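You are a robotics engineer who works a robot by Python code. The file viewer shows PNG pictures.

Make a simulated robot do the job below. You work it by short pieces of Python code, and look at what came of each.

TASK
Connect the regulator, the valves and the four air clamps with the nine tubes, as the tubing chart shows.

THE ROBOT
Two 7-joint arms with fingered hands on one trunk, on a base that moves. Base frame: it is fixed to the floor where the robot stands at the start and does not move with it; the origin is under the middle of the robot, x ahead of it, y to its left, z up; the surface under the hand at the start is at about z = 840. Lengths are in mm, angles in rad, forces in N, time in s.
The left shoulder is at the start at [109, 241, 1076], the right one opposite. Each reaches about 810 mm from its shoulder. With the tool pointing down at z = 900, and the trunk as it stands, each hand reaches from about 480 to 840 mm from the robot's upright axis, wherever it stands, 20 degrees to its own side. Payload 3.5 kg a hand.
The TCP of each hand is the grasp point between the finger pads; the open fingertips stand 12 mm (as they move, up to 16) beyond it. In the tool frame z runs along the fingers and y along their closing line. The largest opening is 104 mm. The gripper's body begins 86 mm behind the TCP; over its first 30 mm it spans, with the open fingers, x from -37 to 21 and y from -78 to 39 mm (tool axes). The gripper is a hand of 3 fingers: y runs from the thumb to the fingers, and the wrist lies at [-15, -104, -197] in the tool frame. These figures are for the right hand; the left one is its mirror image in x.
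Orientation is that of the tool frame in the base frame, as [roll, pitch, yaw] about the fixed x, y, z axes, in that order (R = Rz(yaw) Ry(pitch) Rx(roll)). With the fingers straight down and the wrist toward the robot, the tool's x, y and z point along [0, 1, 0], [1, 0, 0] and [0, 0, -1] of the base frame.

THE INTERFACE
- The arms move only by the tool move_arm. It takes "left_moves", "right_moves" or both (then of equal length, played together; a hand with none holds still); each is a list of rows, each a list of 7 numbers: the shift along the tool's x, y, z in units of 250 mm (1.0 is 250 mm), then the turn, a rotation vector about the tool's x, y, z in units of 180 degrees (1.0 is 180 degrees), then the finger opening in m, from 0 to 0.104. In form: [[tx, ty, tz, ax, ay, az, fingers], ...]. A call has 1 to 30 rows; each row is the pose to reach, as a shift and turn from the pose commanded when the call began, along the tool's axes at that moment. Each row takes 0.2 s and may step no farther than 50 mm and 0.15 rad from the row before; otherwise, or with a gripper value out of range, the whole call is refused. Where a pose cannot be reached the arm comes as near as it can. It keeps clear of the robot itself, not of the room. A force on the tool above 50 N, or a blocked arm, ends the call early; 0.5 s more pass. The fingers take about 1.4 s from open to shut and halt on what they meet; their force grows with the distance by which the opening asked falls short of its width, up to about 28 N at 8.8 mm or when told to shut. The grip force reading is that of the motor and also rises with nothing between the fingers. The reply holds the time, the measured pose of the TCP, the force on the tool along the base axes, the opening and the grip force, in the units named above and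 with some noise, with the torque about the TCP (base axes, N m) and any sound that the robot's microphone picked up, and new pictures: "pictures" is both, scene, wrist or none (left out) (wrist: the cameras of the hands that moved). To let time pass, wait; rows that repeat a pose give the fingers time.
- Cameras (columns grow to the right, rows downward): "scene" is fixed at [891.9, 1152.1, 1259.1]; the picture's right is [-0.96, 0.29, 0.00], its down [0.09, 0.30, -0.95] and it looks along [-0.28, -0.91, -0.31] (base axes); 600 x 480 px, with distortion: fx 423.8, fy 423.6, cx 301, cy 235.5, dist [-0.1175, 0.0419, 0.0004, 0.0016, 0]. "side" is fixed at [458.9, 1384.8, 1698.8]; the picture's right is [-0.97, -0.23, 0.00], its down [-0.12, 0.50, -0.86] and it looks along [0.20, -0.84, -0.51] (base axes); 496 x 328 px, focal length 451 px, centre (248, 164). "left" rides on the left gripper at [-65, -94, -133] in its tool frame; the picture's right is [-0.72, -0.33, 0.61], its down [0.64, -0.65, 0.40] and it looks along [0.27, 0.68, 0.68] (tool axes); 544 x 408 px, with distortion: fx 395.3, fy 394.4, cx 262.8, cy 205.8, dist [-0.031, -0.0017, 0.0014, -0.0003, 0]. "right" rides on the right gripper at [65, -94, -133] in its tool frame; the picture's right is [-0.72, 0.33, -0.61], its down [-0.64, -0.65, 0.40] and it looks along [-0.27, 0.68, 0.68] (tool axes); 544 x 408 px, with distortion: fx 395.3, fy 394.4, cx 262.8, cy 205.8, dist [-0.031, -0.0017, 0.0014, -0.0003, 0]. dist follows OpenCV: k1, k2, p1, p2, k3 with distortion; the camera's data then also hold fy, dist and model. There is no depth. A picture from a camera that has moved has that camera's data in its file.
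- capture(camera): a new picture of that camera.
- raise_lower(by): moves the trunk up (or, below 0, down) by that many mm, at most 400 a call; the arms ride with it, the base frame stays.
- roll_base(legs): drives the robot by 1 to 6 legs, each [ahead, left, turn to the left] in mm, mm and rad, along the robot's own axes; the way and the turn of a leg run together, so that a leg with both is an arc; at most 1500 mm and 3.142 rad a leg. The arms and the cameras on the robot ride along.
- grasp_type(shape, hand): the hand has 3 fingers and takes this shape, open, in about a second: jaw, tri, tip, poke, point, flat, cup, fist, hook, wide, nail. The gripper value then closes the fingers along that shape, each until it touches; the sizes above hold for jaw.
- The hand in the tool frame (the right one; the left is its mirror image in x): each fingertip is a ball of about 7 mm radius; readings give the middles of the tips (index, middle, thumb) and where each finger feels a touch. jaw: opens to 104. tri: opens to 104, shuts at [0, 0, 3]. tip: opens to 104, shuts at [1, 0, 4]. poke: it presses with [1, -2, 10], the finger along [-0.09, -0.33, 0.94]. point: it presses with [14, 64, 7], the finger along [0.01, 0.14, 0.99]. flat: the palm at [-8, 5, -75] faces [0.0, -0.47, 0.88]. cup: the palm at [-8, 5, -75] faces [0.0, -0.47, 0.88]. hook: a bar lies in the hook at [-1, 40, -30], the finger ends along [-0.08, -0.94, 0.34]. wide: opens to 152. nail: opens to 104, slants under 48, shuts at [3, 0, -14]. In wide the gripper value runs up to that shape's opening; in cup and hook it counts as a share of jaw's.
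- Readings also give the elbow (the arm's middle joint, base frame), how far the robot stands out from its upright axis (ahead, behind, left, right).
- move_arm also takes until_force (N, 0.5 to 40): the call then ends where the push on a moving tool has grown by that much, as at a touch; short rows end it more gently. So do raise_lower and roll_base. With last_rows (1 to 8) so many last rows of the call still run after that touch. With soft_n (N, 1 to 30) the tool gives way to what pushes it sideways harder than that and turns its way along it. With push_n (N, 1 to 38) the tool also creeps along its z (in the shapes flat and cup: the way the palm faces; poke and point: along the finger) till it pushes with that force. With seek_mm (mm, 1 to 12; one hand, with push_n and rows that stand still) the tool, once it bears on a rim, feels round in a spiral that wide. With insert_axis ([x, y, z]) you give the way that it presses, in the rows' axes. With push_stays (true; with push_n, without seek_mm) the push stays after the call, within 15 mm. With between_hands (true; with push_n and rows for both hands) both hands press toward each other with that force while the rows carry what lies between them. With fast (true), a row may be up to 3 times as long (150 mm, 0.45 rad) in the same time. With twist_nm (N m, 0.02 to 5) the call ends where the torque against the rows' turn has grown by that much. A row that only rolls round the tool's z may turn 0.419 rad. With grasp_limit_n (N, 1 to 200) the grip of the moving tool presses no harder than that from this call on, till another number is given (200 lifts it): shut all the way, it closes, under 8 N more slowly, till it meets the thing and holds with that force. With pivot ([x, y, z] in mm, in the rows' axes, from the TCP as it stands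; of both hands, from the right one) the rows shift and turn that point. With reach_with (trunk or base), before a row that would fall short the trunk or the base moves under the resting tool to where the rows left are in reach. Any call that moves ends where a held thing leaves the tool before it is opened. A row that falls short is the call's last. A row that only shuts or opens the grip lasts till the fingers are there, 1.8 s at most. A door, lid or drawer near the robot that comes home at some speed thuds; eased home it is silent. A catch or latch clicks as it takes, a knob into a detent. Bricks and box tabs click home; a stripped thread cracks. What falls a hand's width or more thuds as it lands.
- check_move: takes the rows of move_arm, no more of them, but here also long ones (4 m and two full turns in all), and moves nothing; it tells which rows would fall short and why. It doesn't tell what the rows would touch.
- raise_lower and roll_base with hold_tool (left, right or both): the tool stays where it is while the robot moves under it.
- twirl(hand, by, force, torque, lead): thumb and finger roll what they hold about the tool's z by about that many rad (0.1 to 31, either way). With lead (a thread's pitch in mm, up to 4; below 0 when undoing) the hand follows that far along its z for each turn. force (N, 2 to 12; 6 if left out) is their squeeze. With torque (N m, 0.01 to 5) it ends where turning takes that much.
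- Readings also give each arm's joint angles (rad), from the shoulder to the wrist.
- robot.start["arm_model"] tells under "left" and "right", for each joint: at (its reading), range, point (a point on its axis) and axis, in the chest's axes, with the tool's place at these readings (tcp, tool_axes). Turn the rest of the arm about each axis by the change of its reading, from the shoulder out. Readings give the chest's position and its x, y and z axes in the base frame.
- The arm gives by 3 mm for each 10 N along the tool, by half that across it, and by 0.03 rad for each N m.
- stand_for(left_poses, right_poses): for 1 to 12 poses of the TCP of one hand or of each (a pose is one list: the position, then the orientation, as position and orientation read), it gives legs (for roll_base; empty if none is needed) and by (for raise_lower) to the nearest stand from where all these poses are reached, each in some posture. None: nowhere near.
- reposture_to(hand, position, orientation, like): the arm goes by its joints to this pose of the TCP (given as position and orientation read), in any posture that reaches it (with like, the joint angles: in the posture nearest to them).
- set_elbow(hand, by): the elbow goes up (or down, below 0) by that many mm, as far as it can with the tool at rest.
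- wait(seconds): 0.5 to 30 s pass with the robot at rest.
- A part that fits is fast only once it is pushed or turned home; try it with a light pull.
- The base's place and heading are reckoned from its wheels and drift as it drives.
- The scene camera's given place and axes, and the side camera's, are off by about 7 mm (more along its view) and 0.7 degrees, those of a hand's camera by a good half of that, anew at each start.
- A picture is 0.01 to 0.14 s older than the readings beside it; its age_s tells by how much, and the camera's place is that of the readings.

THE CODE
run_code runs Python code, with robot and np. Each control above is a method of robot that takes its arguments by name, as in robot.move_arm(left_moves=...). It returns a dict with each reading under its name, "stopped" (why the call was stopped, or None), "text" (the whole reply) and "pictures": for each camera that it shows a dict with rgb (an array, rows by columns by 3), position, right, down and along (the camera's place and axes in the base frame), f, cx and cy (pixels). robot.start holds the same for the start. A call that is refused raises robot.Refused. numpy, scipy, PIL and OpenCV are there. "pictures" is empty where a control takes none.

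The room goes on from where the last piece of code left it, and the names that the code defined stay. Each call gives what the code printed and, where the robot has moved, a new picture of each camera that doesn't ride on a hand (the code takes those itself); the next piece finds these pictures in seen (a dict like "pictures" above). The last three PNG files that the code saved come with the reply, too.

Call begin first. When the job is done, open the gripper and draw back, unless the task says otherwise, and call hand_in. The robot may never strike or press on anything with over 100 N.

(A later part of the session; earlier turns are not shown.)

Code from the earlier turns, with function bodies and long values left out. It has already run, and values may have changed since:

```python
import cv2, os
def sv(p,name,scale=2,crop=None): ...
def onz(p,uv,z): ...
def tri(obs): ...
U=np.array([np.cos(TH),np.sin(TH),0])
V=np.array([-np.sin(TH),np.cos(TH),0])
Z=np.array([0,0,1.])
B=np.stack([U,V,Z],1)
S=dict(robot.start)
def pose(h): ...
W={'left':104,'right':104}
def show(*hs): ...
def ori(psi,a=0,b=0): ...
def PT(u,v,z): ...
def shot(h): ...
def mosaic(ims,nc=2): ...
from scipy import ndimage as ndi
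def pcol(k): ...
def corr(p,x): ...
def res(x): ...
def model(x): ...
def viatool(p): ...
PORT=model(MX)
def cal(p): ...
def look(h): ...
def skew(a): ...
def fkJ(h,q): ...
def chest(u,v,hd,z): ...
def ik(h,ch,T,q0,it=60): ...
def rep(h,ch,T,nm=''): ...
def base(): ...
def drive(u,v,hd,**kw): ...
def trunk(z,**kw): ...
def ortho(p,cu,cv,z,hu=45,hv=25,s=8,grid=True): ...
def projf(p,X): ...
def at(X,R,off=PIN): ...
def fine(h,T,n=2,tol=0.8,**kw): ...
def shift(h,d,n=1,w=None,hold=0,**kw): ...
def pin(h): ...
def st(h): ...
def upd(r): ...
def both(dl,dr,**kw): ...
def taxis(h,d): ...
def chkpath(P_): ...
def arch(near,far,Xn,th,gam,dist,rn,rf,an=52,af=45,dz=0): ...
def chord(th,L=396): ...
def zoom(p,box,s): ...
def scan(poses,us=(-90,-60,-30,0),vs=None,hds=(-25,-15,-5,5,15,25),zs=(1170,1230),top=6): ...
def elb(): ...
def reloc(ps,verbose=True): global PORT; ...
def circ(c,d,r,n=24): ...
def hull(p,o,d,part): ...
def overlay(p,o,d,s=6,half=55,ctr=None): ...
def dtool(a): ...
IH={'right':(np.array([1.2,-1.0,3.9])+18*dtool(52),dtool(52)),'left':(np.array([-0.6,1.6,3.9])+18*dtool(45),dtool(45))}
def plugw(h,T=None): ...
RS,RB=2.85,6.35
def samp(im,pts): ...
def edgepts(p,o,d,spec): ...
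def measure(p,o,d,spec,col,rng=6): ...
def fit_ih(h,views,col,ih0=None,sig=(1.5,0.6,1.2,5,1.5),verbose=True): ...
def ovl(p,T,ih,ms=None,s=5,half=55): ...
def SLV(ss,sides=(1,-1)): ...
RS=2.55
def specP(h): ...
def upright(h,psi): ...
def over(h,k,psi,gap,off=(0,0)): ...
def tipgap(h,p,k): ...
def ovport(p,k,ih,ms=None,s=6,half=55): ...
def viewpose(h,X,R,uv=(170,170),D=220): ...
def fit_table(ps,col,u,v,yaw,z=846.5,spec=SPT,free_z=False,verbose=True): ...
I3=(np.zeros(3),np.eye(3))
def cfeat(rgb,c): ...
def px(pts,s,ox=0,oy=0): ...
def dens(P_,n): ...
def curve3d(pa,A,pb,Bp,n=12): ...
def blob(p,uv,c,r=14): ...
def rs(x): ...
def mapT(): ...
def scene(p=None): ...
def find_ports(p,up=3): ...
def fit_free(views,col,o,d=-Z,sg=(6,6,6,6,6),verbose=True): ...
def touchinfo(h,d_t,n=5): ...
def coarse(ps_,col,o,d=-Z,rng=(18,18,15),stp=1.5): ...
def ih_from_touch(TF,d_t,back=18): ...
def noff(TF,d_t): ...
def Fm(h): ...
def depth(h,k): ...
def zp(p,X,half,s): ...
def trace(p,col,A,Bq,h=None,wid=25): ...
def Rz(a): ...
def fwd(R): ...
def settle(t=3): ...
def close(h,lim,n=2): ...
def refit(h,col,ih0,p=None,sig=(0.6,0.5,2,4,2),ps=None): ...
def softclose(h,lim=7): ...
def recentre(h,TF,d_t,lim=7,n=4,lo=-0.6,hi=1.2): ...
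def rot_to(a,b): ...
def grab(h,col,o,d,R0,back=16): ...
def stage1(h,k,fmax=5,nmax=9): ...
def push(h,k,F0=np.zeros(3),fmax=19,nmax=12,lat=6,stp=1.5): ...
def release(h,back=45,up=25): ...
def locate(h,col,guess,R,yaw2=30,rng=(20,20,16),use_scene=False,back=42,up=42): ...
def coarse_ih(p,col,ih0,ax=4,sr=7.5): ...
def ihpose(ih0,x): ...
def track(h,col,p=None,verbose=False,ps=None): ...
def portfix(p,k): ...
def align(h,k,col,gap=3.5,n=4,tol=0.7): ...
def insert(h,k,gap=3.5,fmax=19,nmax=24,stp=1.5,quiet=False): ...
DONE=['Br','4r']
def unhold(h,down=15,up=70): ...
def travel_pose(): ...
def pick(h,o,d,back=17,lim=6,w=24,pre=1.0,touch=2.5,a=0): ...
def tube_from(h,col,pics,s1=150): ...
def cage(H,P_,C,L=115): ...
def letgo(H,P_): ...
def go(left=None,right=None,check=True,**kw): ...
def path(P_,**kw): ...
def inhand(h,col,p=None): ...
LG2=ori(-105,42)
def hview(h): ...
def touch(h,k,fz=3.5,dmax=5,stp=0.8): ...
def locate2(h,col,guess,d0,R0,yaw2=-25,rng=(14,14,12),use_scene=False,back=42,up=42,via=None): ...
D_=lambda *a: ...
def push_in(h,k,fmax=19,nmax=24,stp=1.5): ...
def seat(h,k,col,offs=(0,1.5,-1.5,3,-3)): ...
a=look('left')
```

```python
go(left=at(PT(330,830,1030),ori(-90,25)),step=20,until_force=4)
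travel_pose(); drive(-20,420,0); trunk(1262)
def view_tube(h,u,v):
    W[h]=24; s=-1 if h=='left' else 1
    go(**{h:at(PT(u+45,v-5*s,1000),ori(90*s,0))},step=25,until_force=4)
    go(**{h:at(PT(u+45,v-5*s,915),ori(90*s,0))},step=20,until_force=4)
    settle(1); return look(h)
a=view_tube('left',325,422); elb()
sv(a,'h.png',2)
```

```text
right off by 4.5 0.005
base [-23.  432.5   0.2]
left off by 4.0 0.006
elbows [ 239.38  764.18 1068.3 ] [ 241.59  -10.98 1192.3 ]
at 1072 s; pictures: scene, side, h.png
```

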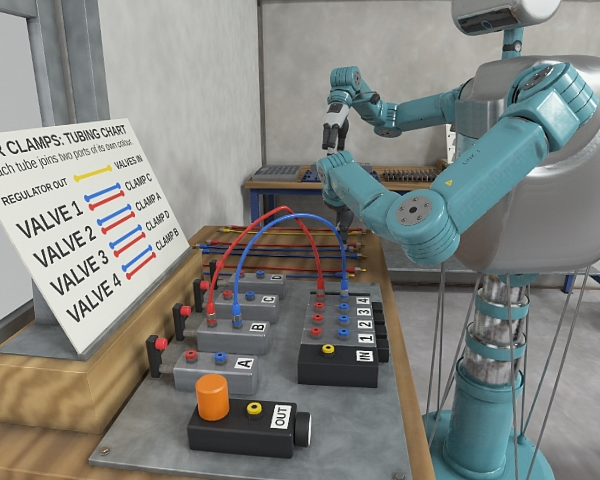

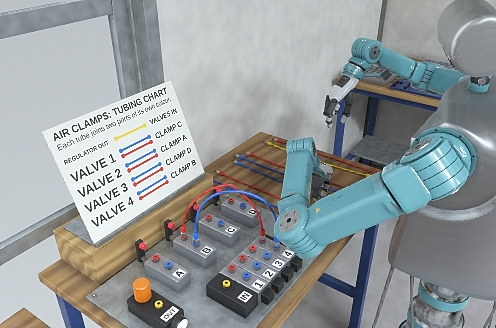

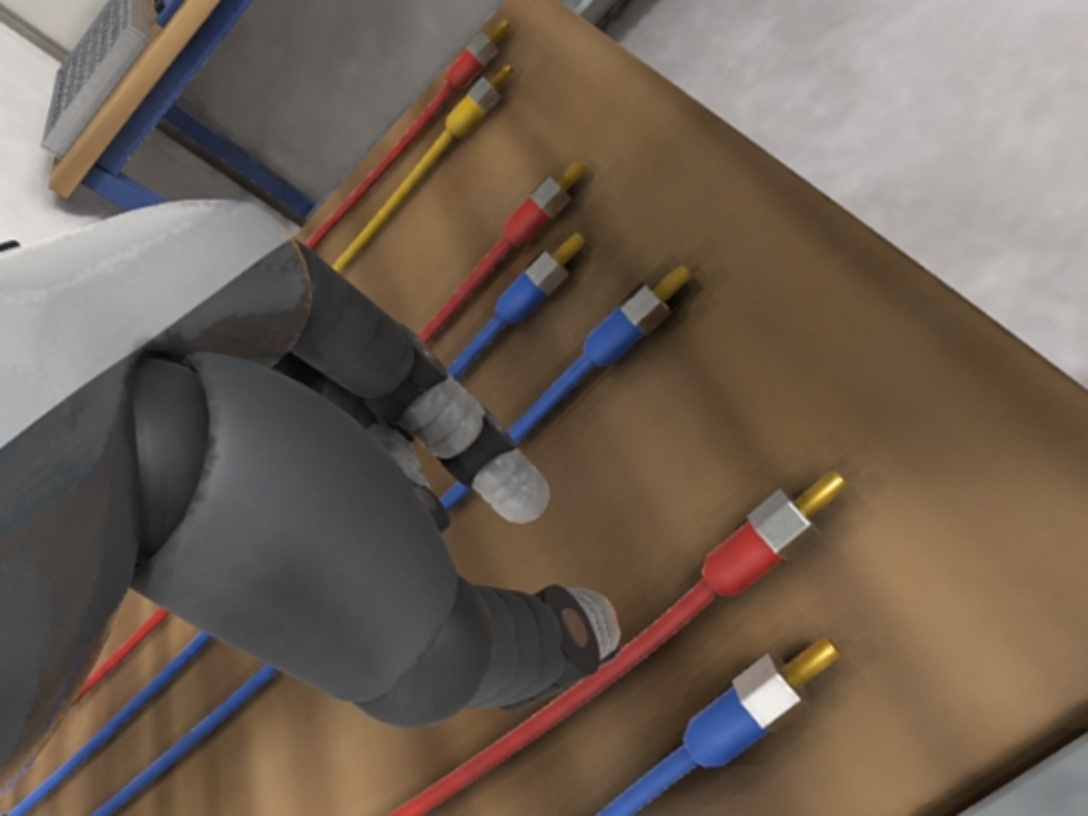

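```python
def uvof(a,x,y,s=2): return B.T@onz(a,px([(x,y)],s)[0],846.5)
for nm,xy in dict(b1=(786,678),r1=(798,508),b2=(657,298),b3=(555,262),r2=(560,187),y=(492,86),r3=(490,40)).items(): print(nm,uvof(a,*xy))
q=uvof(a,798,508)
(o,d),x,ms=fit_table([a],'r',q[0],q[1],180)
sv(ovl(a,I3,(o,d),ms[0],5,60),'o.png',1)
ok=pick('left',o,d); print(ok)
sv(look('left'),'h.png',2)
```

```text
b1 [358.92 453.25 846.5 ]
r1 [330.75 417.83 846.5 ]
b2 [325.29 320.38 846.5 ]
b3 [348.47 264.92 846.5 ]
r2 [328.01 228.95 846.5 ]
y [323.13 117.17 846.5 ]
r3 [307.77  76.83 846.5 ]
plug u,v,yaw,z,el,bias [330.54 418.72 182.85 846.5    0.     0.35  -0.03] pts [29] rms 0.11
left off by 3.0 0.005
left pin [348.48 419.35 849.1 ] F [-0.91 -0.16  2.3 ] w 24.4 g 0.0 tips [[0.0, 19.5, 4.9], [-0.3, -19.9, 3.0]] touch [[-2.7, 20.9, 11.9], None, None]
left pin [346.93 417.84 848.9 ] F [ 0.19 -0.46  2.2 ] w 8.9 g 6.1 tips [[-0.3, 10.8, 3.8], [0.2, -13.1, 3.2]] touch [[-1.7, 7.7, 7.7], None, [0.1, -6.8, 4.5]]
left pin [347.33 418.99 859.6 ] F [-0.03  0.85  0.  ] w 5.4 g 5.6 tips [[-1.0, 9.8, 5.0], [0.2, -13.1, 3.2]] touch [[-1.6, 6.6, 4.8], None, [0.4, -6.8, 4.3]]
True
at 1082 s; pictures: scene, side, o.png, h.png
```

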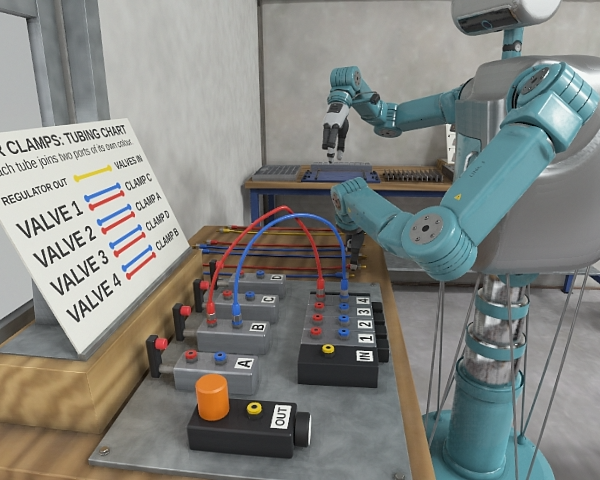

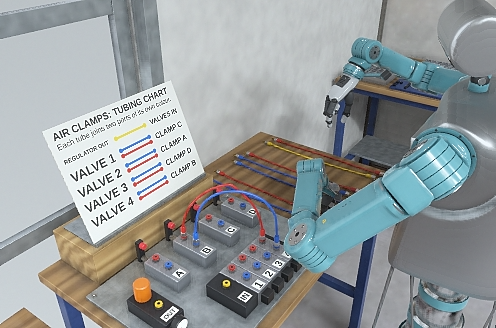

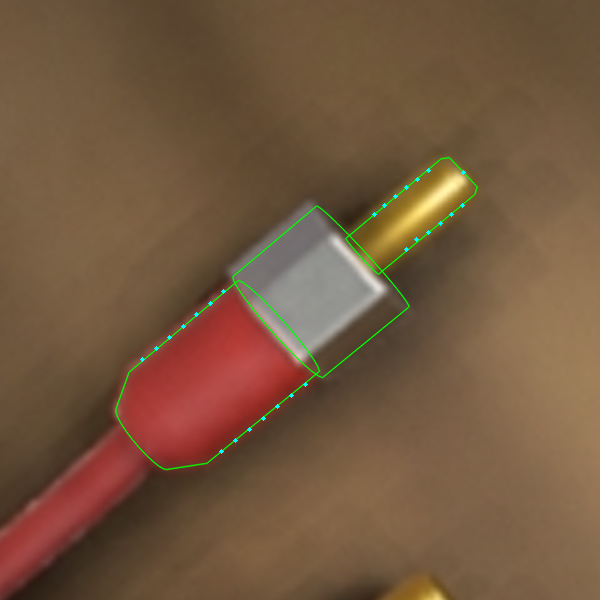

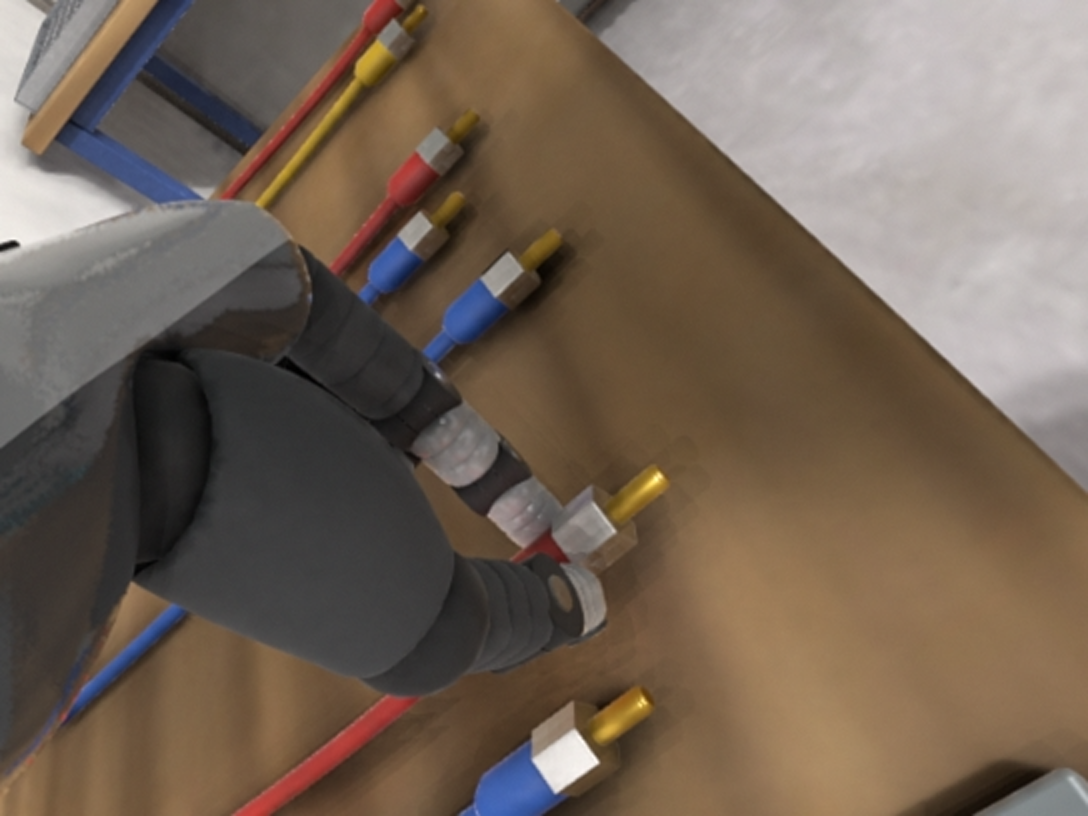

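```python
def raise_view(P_,H,col):
    X=pin(P_); s=-1 if P_=='left' else 1; W[H]=40
    go(**{P_:at(PT(X[0]+18,X[1],975),pose(P_)[1])},step=10,until_force=3); st(P_)
    go(**{H:at(PT(530,X[1]+30*s,1010),ori(-90*s,0))},step=25,until_force=4); settle(1.5)
    b=look(H); ps=scene(); C=tube_from(P_,col,[b,ps])
    ims=[]
    for p in (b,ps):
        im=cv2.resize(p['rgb'].astype(np.uint8),None,fx=2,fy=2,interpolation=cv2.INTER_CUBIC)
        for q in projf(p,C): cv2.circle(im,(int(q[0]*2+.5),int(q[1]*2+.5)),2,(0,255,0),-1)
        ims.append(im)
    sv(np.hstack([ims[0],ims[1][100:916,300:900]]),'o.png',1); elb()
    return C
C=raise_view('left','right','r')
```

```text
left pin [362.81 419.24 975.6 ] F [-0.44 -0.51 -0.2 ] w 5.4 g 5.8 tips [[-1.0, 9.8, 5.0], [0.2, -13.1, 3.2]] touch [[-1.6, 5.8, 5.5], None, [0.0, -7.3, 4.0]]
tube [-0.47, -0.0005, 0.0, 3.0] score 0.91
elbows [ 258.9   761.22 1082.9 ] [ 310.7   133.67 1169.7 ]
at 1097 s; pictures: scene, side, o.png
```

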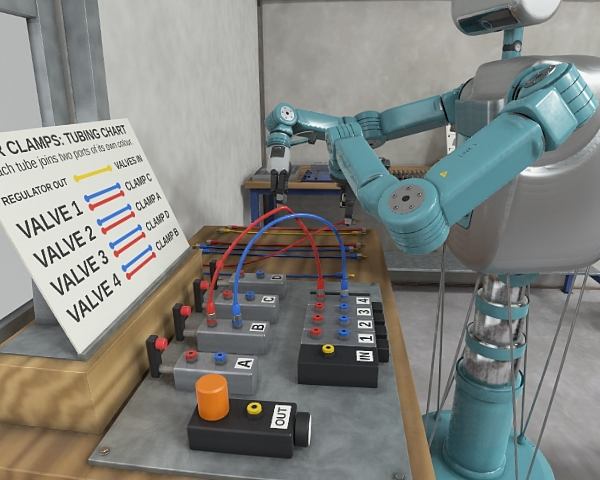

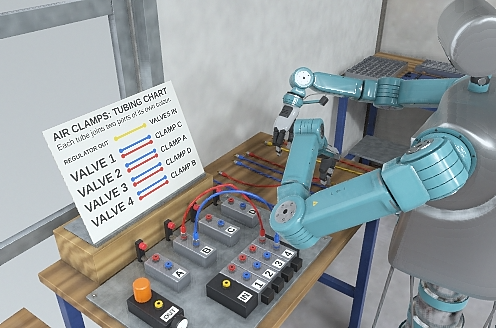

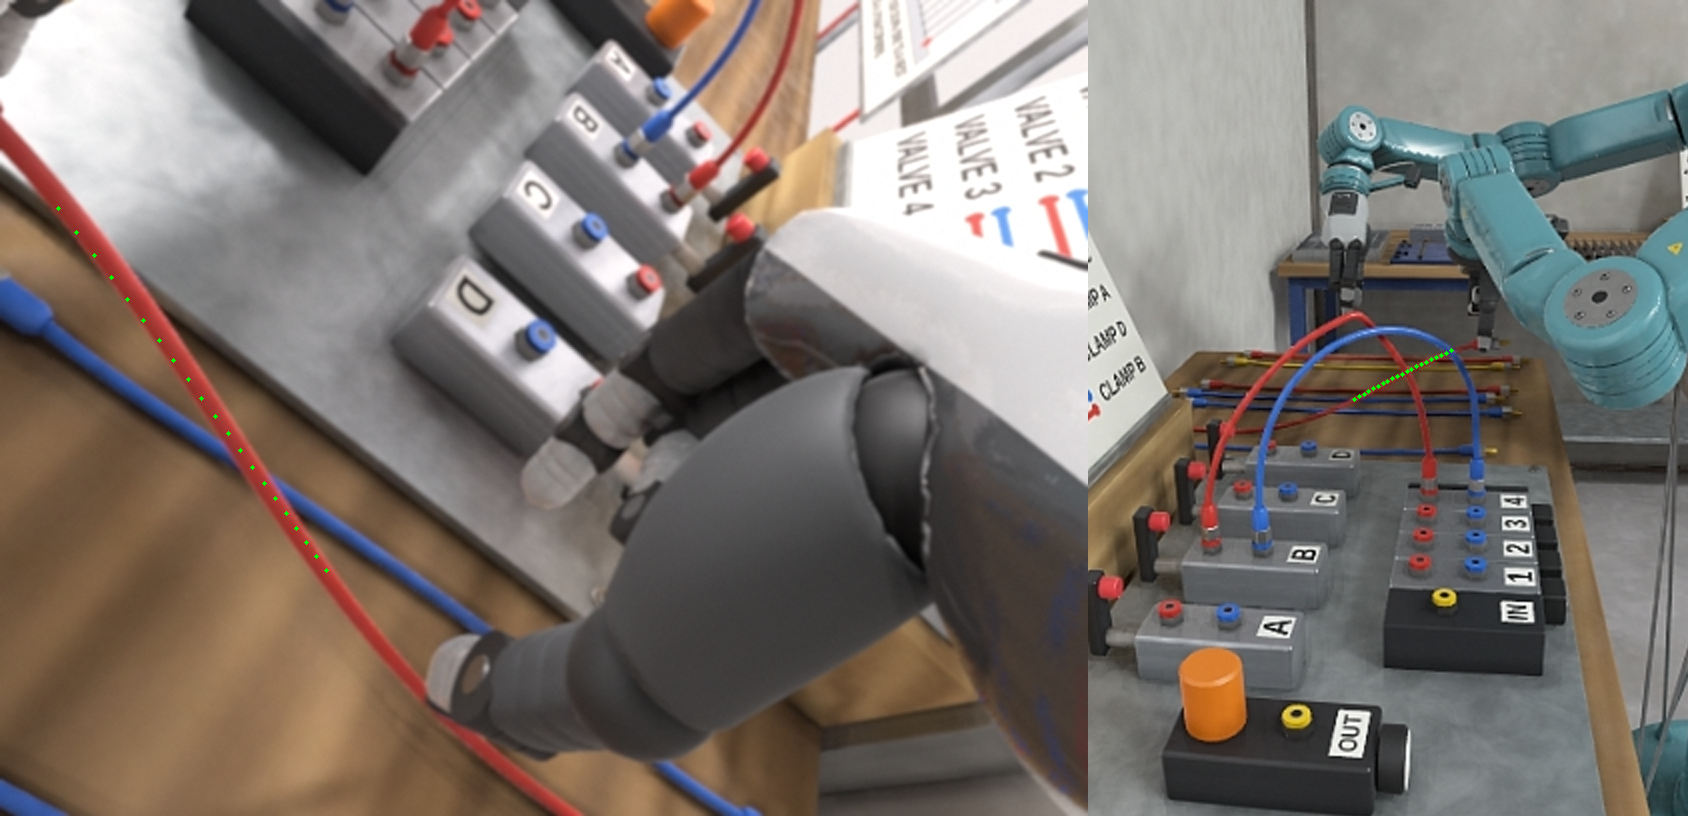

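```python
im=cage('right','left',C); sv(im,'o.png',1.5)
letgo('right','left'); st('right'); st('left')
sv(mosaic([look('left'),look('right')]),'h.png',1.5)
```

```text
right pin [479.74 420.52 907.5 ] F [ 1.02 -0.12 -0.3 ] w 0.1 g 7.0 tips [[2.7, 4.0, 4.3], [1.1, -4.4, 3.3]] touch None
STOPPED stopped in row 13 (left hand): the held thing left the tool; the commanded pose is now the measured one
left pin [374.87 419.14 973.1 ] F [0.36 0.69 0.4 ] w 0.1 g 0.2 tips [[-1.3, 3.9, 3.8], [-0.4, -8.6, 2.3]] touch None
right pin [480.51 421.27 990.7 ] F [ 0.37  0.15 -0.2 ] w 0.1 g 7.1 tips [[2.7, 4.0, 4.3], [1.1, -4.4, 3.3]] touch None
left pin [ 330.2   419.58 1002.7 ] F [0.33 0.25 0.5 ] w 34.2 g 0.1 tips [[0.2, 23.4, 3.9], [0.4, -25.0, 3.0]] touch None
at 1113 s; pictures: scene, side, o.png, h.png
```

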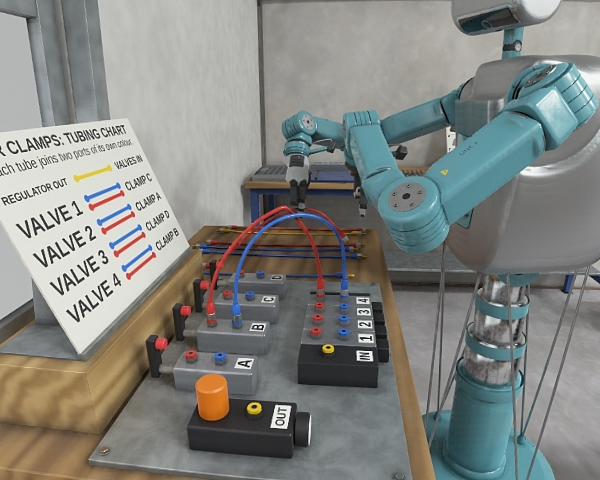

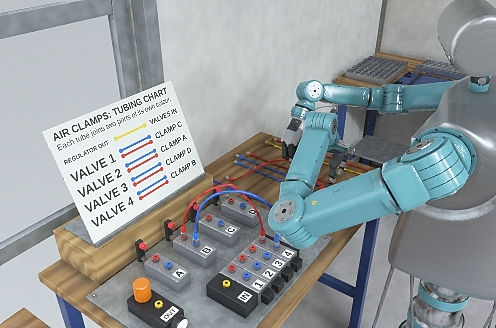

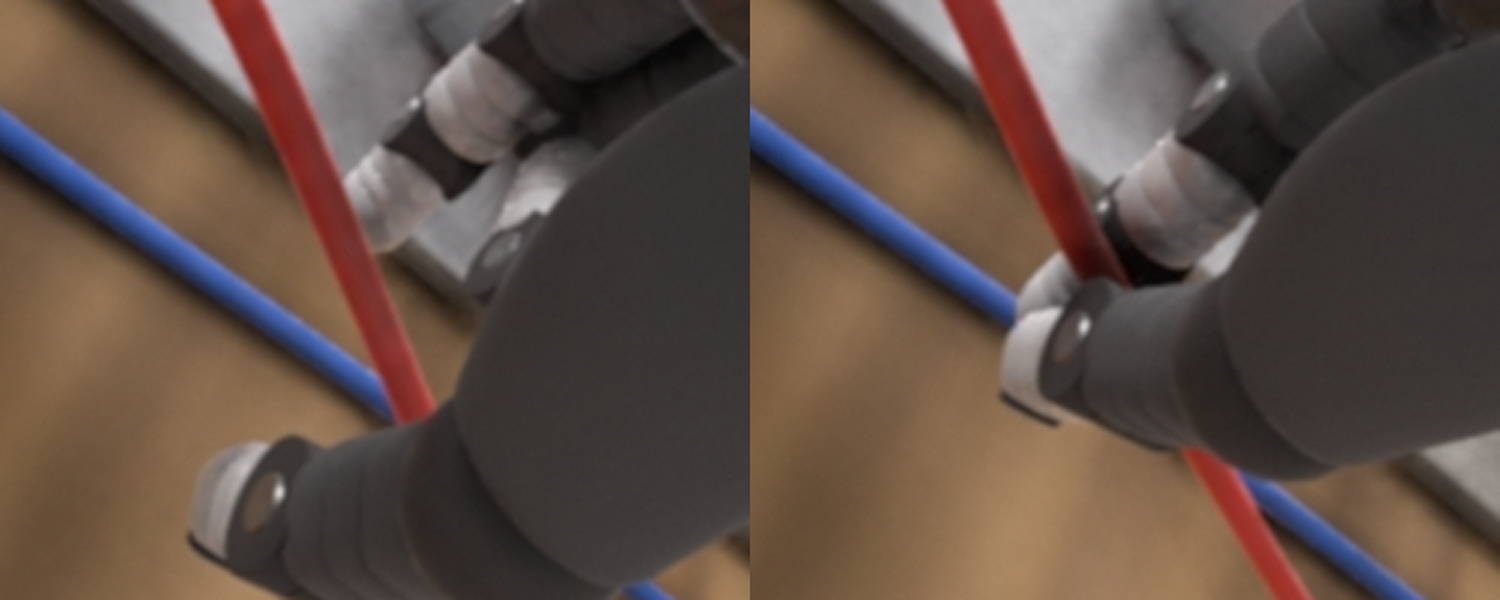

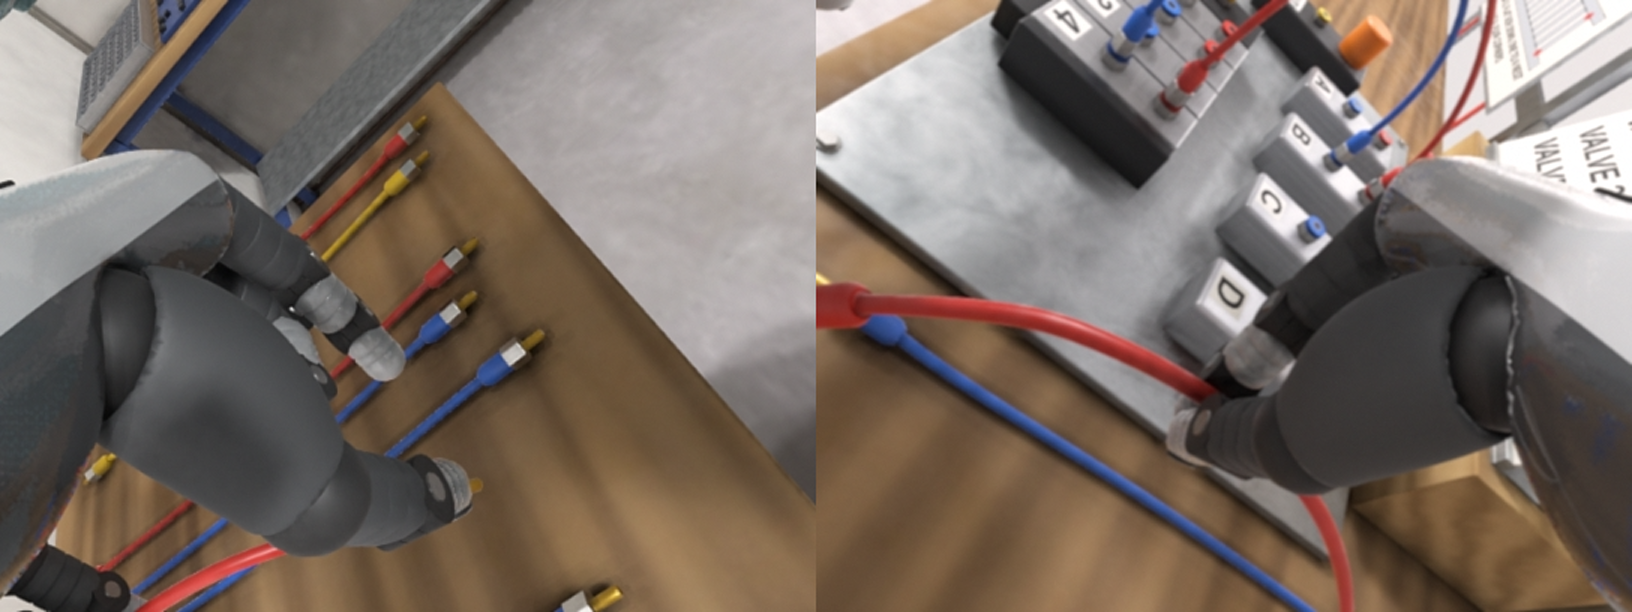

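```python
def letgo(H,P_):
    Xh=B@pin(H); Xp=B@pin(P_); RH=pose(H)[1]; RP=pose(P_)[1]
    path([{H:at(Xh+Z*55,RH),P_:at(Xp+U*3-Z*8,RP)}],fast_step=8,until_force=3); st(P_)
    shift(P_,[0,0,0],w=34,hold=2)
    shift(P_,Z*30-U*45,n=5)
def lift_carry(H,P_,zc=1395):
    u0,v0,hd=base(); s=-1 if P_=='left' else 1; X=pin(H); RH=pose(H)[1]
    go(**{P_:at(PT(u0+380,v0-s*160,1150),ori(70*s,0))},step=20,until_force=4)
    go(**{H:at(PT(X[0],X[1],1180),RH)},step=10,until_force=3)
    trunk(1320)
    go(**{H:at(PT(u0+470,v0+s*20,zc),ori(-100*s,0))},step=10,until_force=3); st(H); st(P_)
    settle(4)
lift_carry('right','left')
sv(scene(),'s.png',2); elb()
```

```text
right pin [ 447.15  412.32 1397.5 ] F [-0.45  0.57 -0.3 ] w 0.1 g 6.9 tips [[2.7, 4.0, 4.3], [1.1, -4.4, 3.3]] touch None
left pin [ 356.82  594.6  1208.3 ] F [-0.05 -0.13 -0.2 ] w 34.2 g 0.0 tips [[0.2, 23.4, 3.9], [0.4, -25.0, 3.0]] touch None
elbows [ 218.26  883.91 1236.1 ] [ 298.38  175.44 1429.8 ]
at 1144 s; pictures: scene, side, s.png
```

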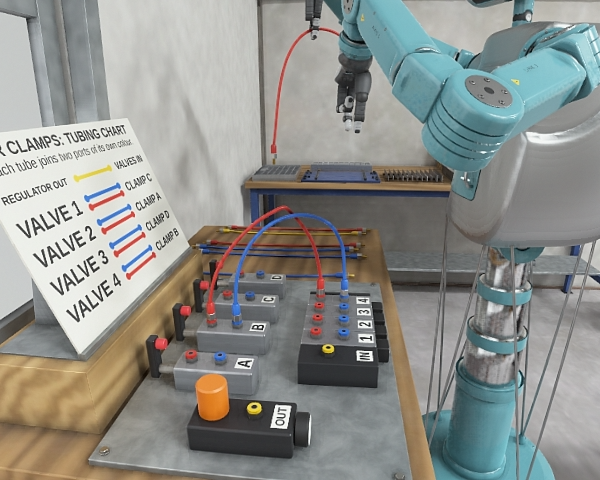

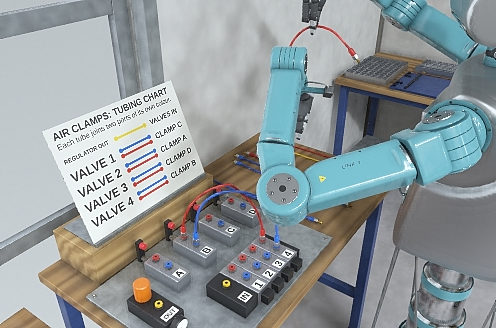

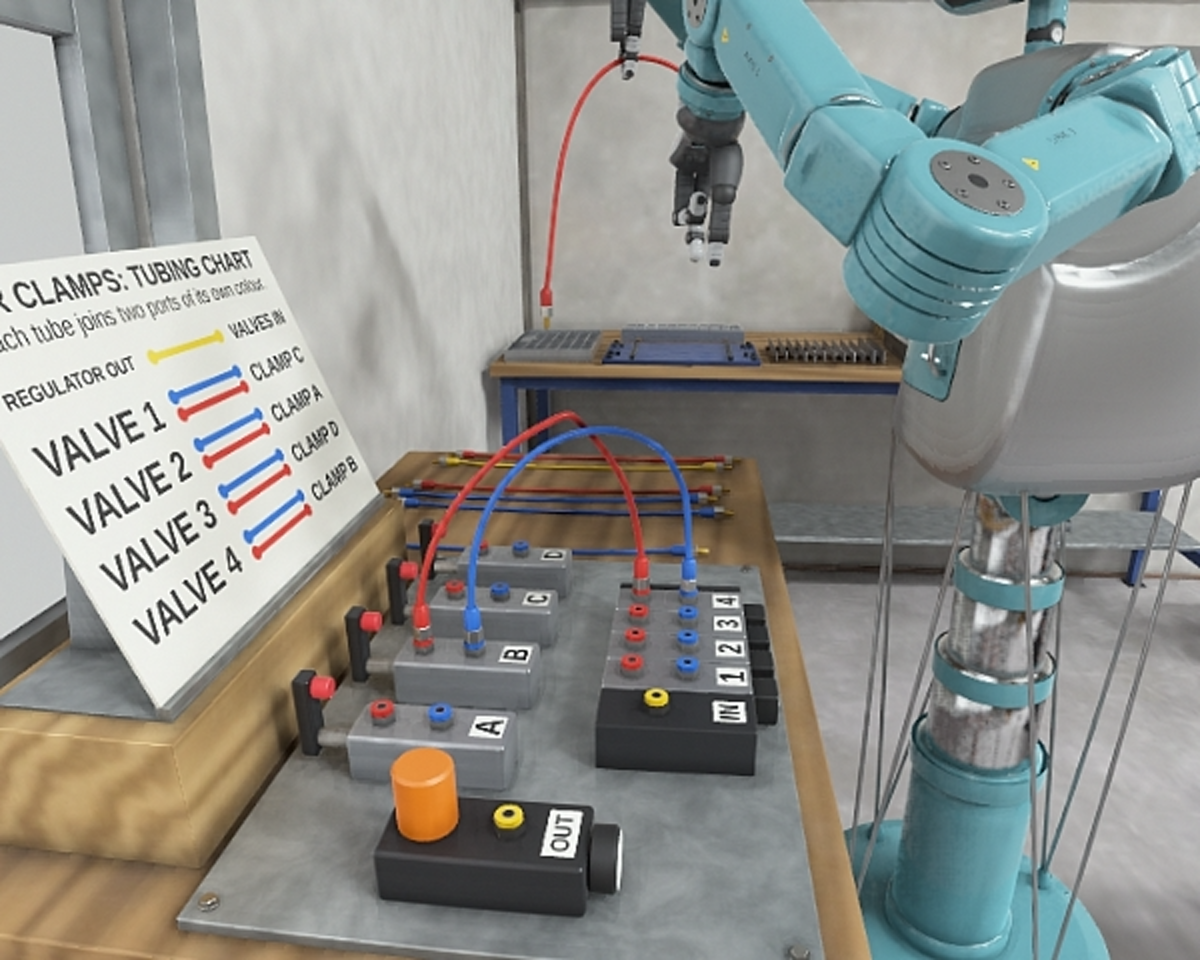

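```python
drive(-20,825,4)
go(right=at(PT(500,855,1275),ori(122,0)),step=8,until_force=3); st('right')
W['left']=30
go(left=at(PT(450,945,1030),ori(-105,42)),step=20,until_force=4); elb()
settle(8)
a=look('left'); b=look('right'); ps=scene(); reloc([a,b])
sv(ps,'s.png',2); sv(mosaic([a,b]),'h.png',1.5)
```

```text
base [-18.3 830.5   4.4]
right pin [ 502.15  855.15 1274.4 ] F [ 0.08 -0.18 -0.8 ] w 0.1 g 7.3 tips [[2.7, 4.0, 4.3], [1.1, -4.4, 3.3]] touch None
elbows [ 150.15 1256.07 1138.3 ] [ 320.43  674.35 1393.9 ]
map shift [-7.07 16.01] mrad 22.0
  left {'2r': [-0.0, -0.6], '1r': [-0.1, -0.3], 'Ar': [0.5, -0.0], '3r': [0.3, -0.9], '1b': [0.1, -0.5], 'Ab': [0.3, -0.1], '3b': [-0.4, -1.2], '2b': [-0.1, -0.7], 'IN': [-0.1, -0.2]}
  right {'Ab': [0.3, 1.0], 'IN': [0.4, 0.8], 'OUT': [0.2, 0.6]}
at 1173 s; pictures: scene, side, s.png, h.png
```

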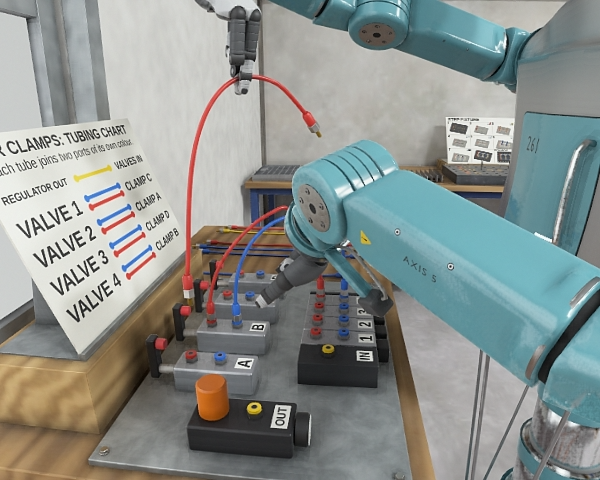

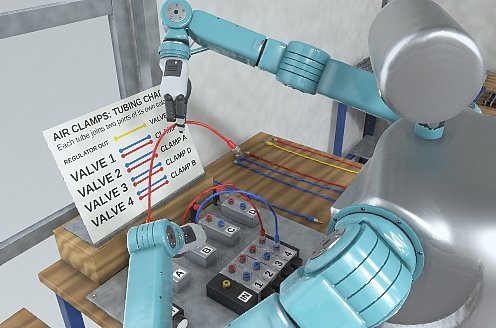

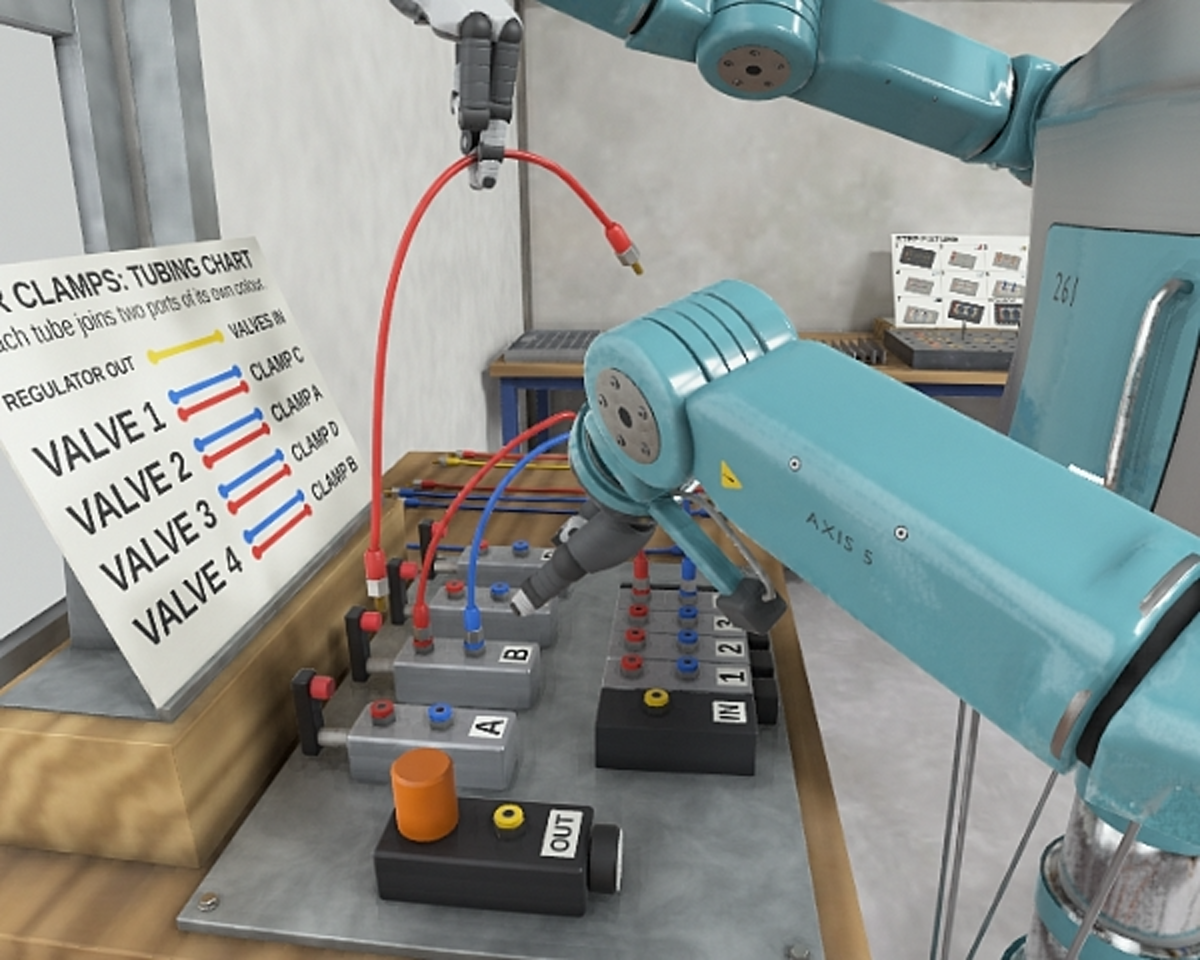

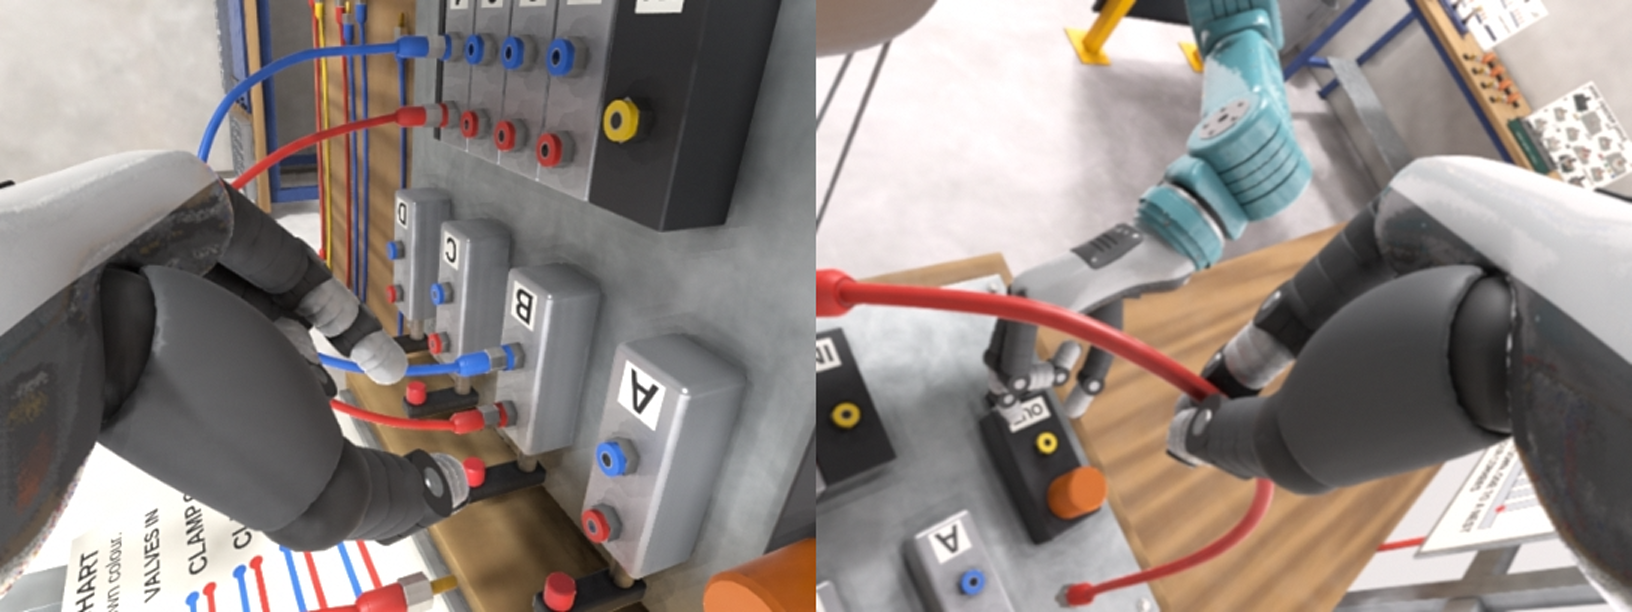

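```python
g,e=tri([(a,px([(428,587)],1.5)[0]),(b,px([(1070,592)],1.5,816)[0])]); print(B.T@g,e)
g2,e=tri([(a,px([(428,587)],1.5)[0]),(ps,px([(378,594)],2)[0])]); print(B.T@g2,e)
o,d,ps_=locate2('left','r',g,-Z,LG2,yaw2=-25); elb()
```

```text
[ 569.54  917.96 1005.83] [1.6219594078967032, 1.621959407896561]
[ 568.75  916.17 1006.13] [1.1858753944594365, 1.1858753944594562]
coarse [ 571.54  913.96 1003.83] score 12.5
plug [ 570.81  915.82 1005.57] dir [ 0.01 -0.01 -1.  ] pts [26, 25] rms 0.26 sd [0.05 0.2  0.31 0.34 0.66]
elbows [ 210.13 1226.26 1168.7 ] [ 321.74  674.57 1395.7 ]
at 1186 s; pictures: scene, side, o.png
```

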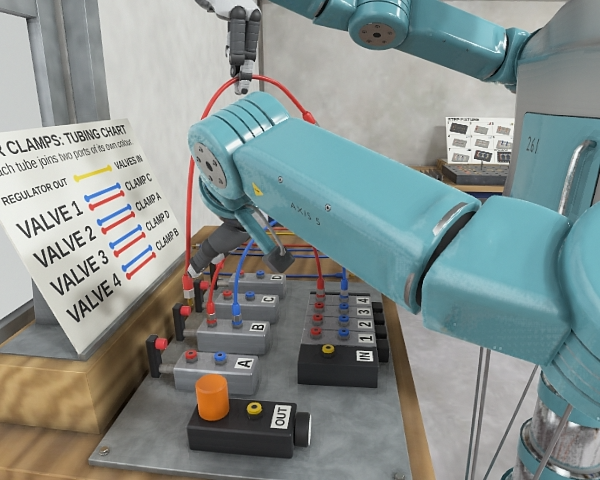

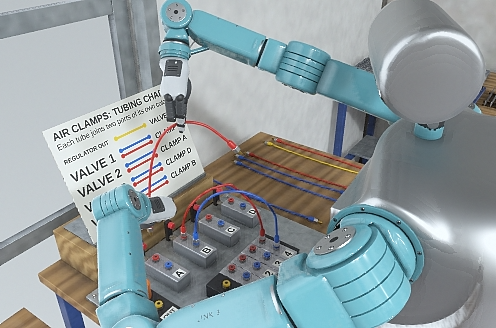

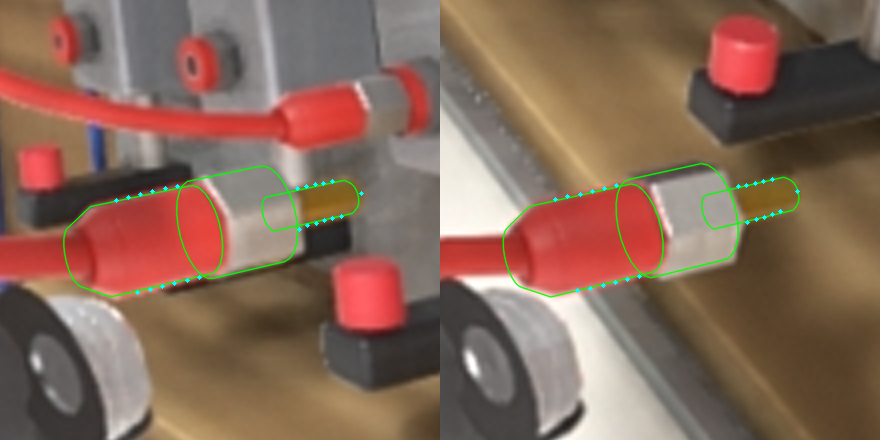

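```python
def carry1(h,H,k,col,psi,o,via=None):
    """h holds the hanging plug (hex front was at o); H follows with the same offset"""
    off=B@pin(H)-o; RH=pose(H)[1]
    for gap,of in (via or [])+[(30,(0,0))]:
        go(**{h:over(h,k,psi,gap,of),H:at(PORT[k]+U*of[0]+V*of[1]+Z*(14+gap-6)+off,RH)},step=8,astep=0.05,until_force=3)
    p,m=track(h,col); print('piv',p['piv'])
    go(**{h:over(h,k,psi,8),H:at(PORT[k]+Z*6+off,RH)},step=5,astep=0.05,until_force=3)
    p,m=track(h,col); print('piv',p['piv']); st(h); st(H); elb()
    return ovport(p,k,IH[h],m[0],4,70)
im=grab('left','r',o,d,LG2); st('left')
if im is not None:
    im2=carry1('left','right','Ar','r',-105,o)
    sv(np.hstack([cv2.resize(im,(560,560)),im2]),'o.png',1)
```

```text
touch [[-2.1, 6.2, 3.8], [-1.1, -8.1, 2.8]] tips [[-1.2, 10.4, 3.8], [0.2, -13.0, 3.3]] | n of touch [1.34 1.28] n of tips [ 0.69 -0.02] gap 23.4 g 6.7
 offset 1.49
touch [[-0.9, 6.1, 5.2], [-1.4, -6.7, 4.1]] tips [[-1.5, 11.6, 4.9], [0.6, -12.8, 3.2]] | n of touch [-0.52  0.64] n of tips [ 0.18 -0.25] gap 24.4 g 6.8
 offset 0.11
left fit n,y,s,piv,yaw,bias [ 0.06 -0.01 -1.16 -0.13  1.1   0.08 -0.11] pts [18] rms px 0.15
 in hand [ 1.86 -1.68 -2.03] yaw -6.4
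left pin [ 571.48  914.9  1019.71] F [ 0.75 -0.23  0.2 ] w 3.2 g 9.6 tips [[-1.5, 11.6, 4.9], [-1.0, -12.0, 2.8]] touch [[-0.5, 5.7, 4.9], None, [-0.7, -7.5, 3.5]]
piv 0.2
piv -0.3
left pin [585.97 898.27 939.17] F [ 0.08 -0.18 -0.1 ] w 4.2 g 10.2 tips [[-0.4, 10.2, 5.0], [-0.6, -13.0, 2.7]] touch [[-0.6, 6.3, 5.3], None, [-1.8, -7.9, 4.8]]
right pin [ 515.65  836.92 1177.1 ] F [ 0.62 -0.18 -0.1 ] w 0.1 g 7.1 tips [[2.7, 4.0, 4.3], [1.1, -4.4, 3.3]] touch None
elbows [ 230.45 1122.32 1134.9 ] [ 339.56  632.6  1335.2 ]
at 1218 s; pictures: scene, side, o.png
```

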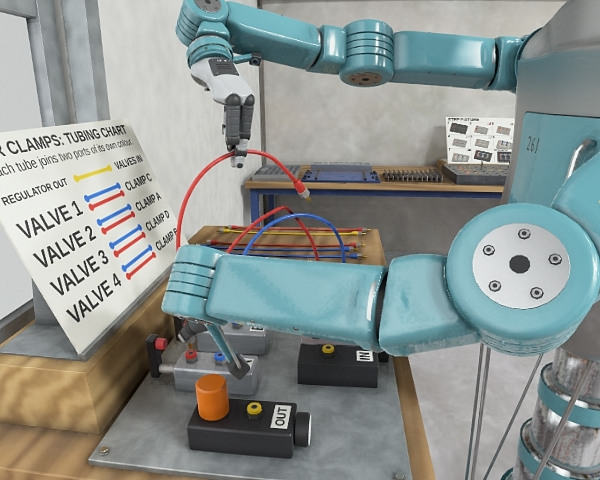

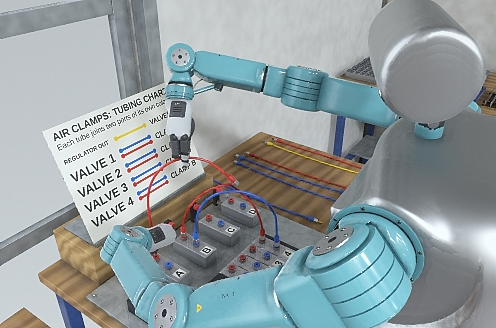

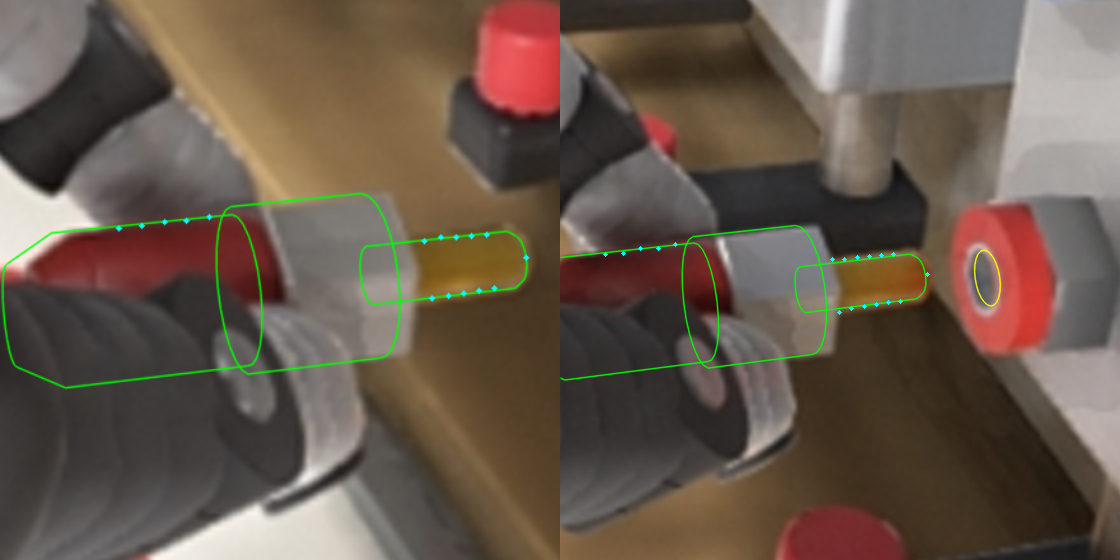

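```python
AX={'hexb':[-12.0,6.4],'hexf':[0.0,6.6]}
def edgepts(p,o,d,spec):
    X=[];N=[]
    for kind,s,side in spec:
        if kind in AX:
            c=o+d*AX[kind][0]; w=c-p['position']; w/=np.linalg.norm(w); e=np.cross(d,w); e/=np.linalg.norm(e)
            g=-(w-d*(w@d)); g/=np.linalg.norm(g); a_=np.radians(s)*side
            X.append(c+AX[kind][1]*(np.cos(a_)*g+np.sin(a_)*e)); N.append(d if kind=='hexb' else -d); continue
        c=o+d*s; w=c-p['position']; w/=np.linalg.norm(w); e=np.cross(d,w); e/=np.linalg.norm(e)
        if kind=='tip':
            g=np.cross(e,d); g*=np.sign(g@(d-w*(d@w)))
            X.append(o+d*14+g*2.3); N.append(d)
        else:
            X.append(c+side*e*(RS if kind=='stem' else RB)); N.append(side*e)
    X=np.array(X);N=np.array(N); uv=projf(p,X); n=projf(p,X+N*0.5)-uv
    return uv,n/np.linalg.norm(n,axis=1,keepdims=True)
def measure(p,o,d,spec,col,rng=6):
    uv,n=edgepts(p,o,d,spec); t=np.arange(-rng-2,rng+2.01,0.25); out=[]
    im=p['rgb']
    for i,(kind,s,side) in enumerate(spec):
        tang=np.array([-n[i,1],n[i,0]])
        pr_=np.mean([samp(im,uv[i]+np.outer(t,n[i])+k*tang) for k in (-0.7,0,0.7)],0)
        f=ndi.gaussian_filter1d(cfeat(pr_,col if kind in('slv','hexb') else 's'),3,mode='nearest')
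        g=-np.gradient(f); g[:8]=0; g[-8:]=0; j=g.argmax()
        ok=8<j<len(t)-9 and f[max(j-8,0)]-f[min(j+8,len(t)-1)]>0.045
        if ok:
            a,b,c_=g[j-1],g[j],g[j+1]; tj=t[j]+0.25*0.5*(a-c_)/(a-2*b+c_-1e-12)
            out.append((i,uv[i]+n[i]*tj,n[i]))
    return out
def axspec(h): s=-1 if h=='right' else 1; return [('hexb',a_,s) for a_ in (10,25,40)]+[('hexf',a_,s) for a_ in (-8,0,8)]
sp=axspec('left')+[('tip',14,0)]
for p_ in ps_:
    uv,_=edgepts(p_,o,d,sp); print([(sp[i][0],round(float((q-uv[i])@n),2)) for i,q,n in measure(p_,o,d,sp,'r',6)])
p=look('left'); oo,dd=plugw('left',p['tool'])
uv,_=edgepts(p,oo,dd,sp); print([(sp[i][0],round(float((q-uv[i])@n),2)) for i,q,n in measure(p,oo,dd,sp,'r',7)])
```

```text
[('hexb', 1.37), ('hexb', 1.25), ('hexb', 1.1), ('hexf', -2.09), ('hexf', -2.32), ('hexf', -2.58), ('tip', 0.77)]
[('hexb', 0.43), ('hexb', 0.52), ('hexb', 0.65), ('hexf', -1.85), ('hexf', -1.65), ('hexf', -1.51), ('tip', -0.31)]
[('hexb', 3.63), ('hexb', 3.37), ('hexb', 3.05), ('hexf', -4.32), ('hexf', -4.25), ('hexf', -3.96), ('tip', 0.39)]
at 1218 s; pictures: scene, side
```

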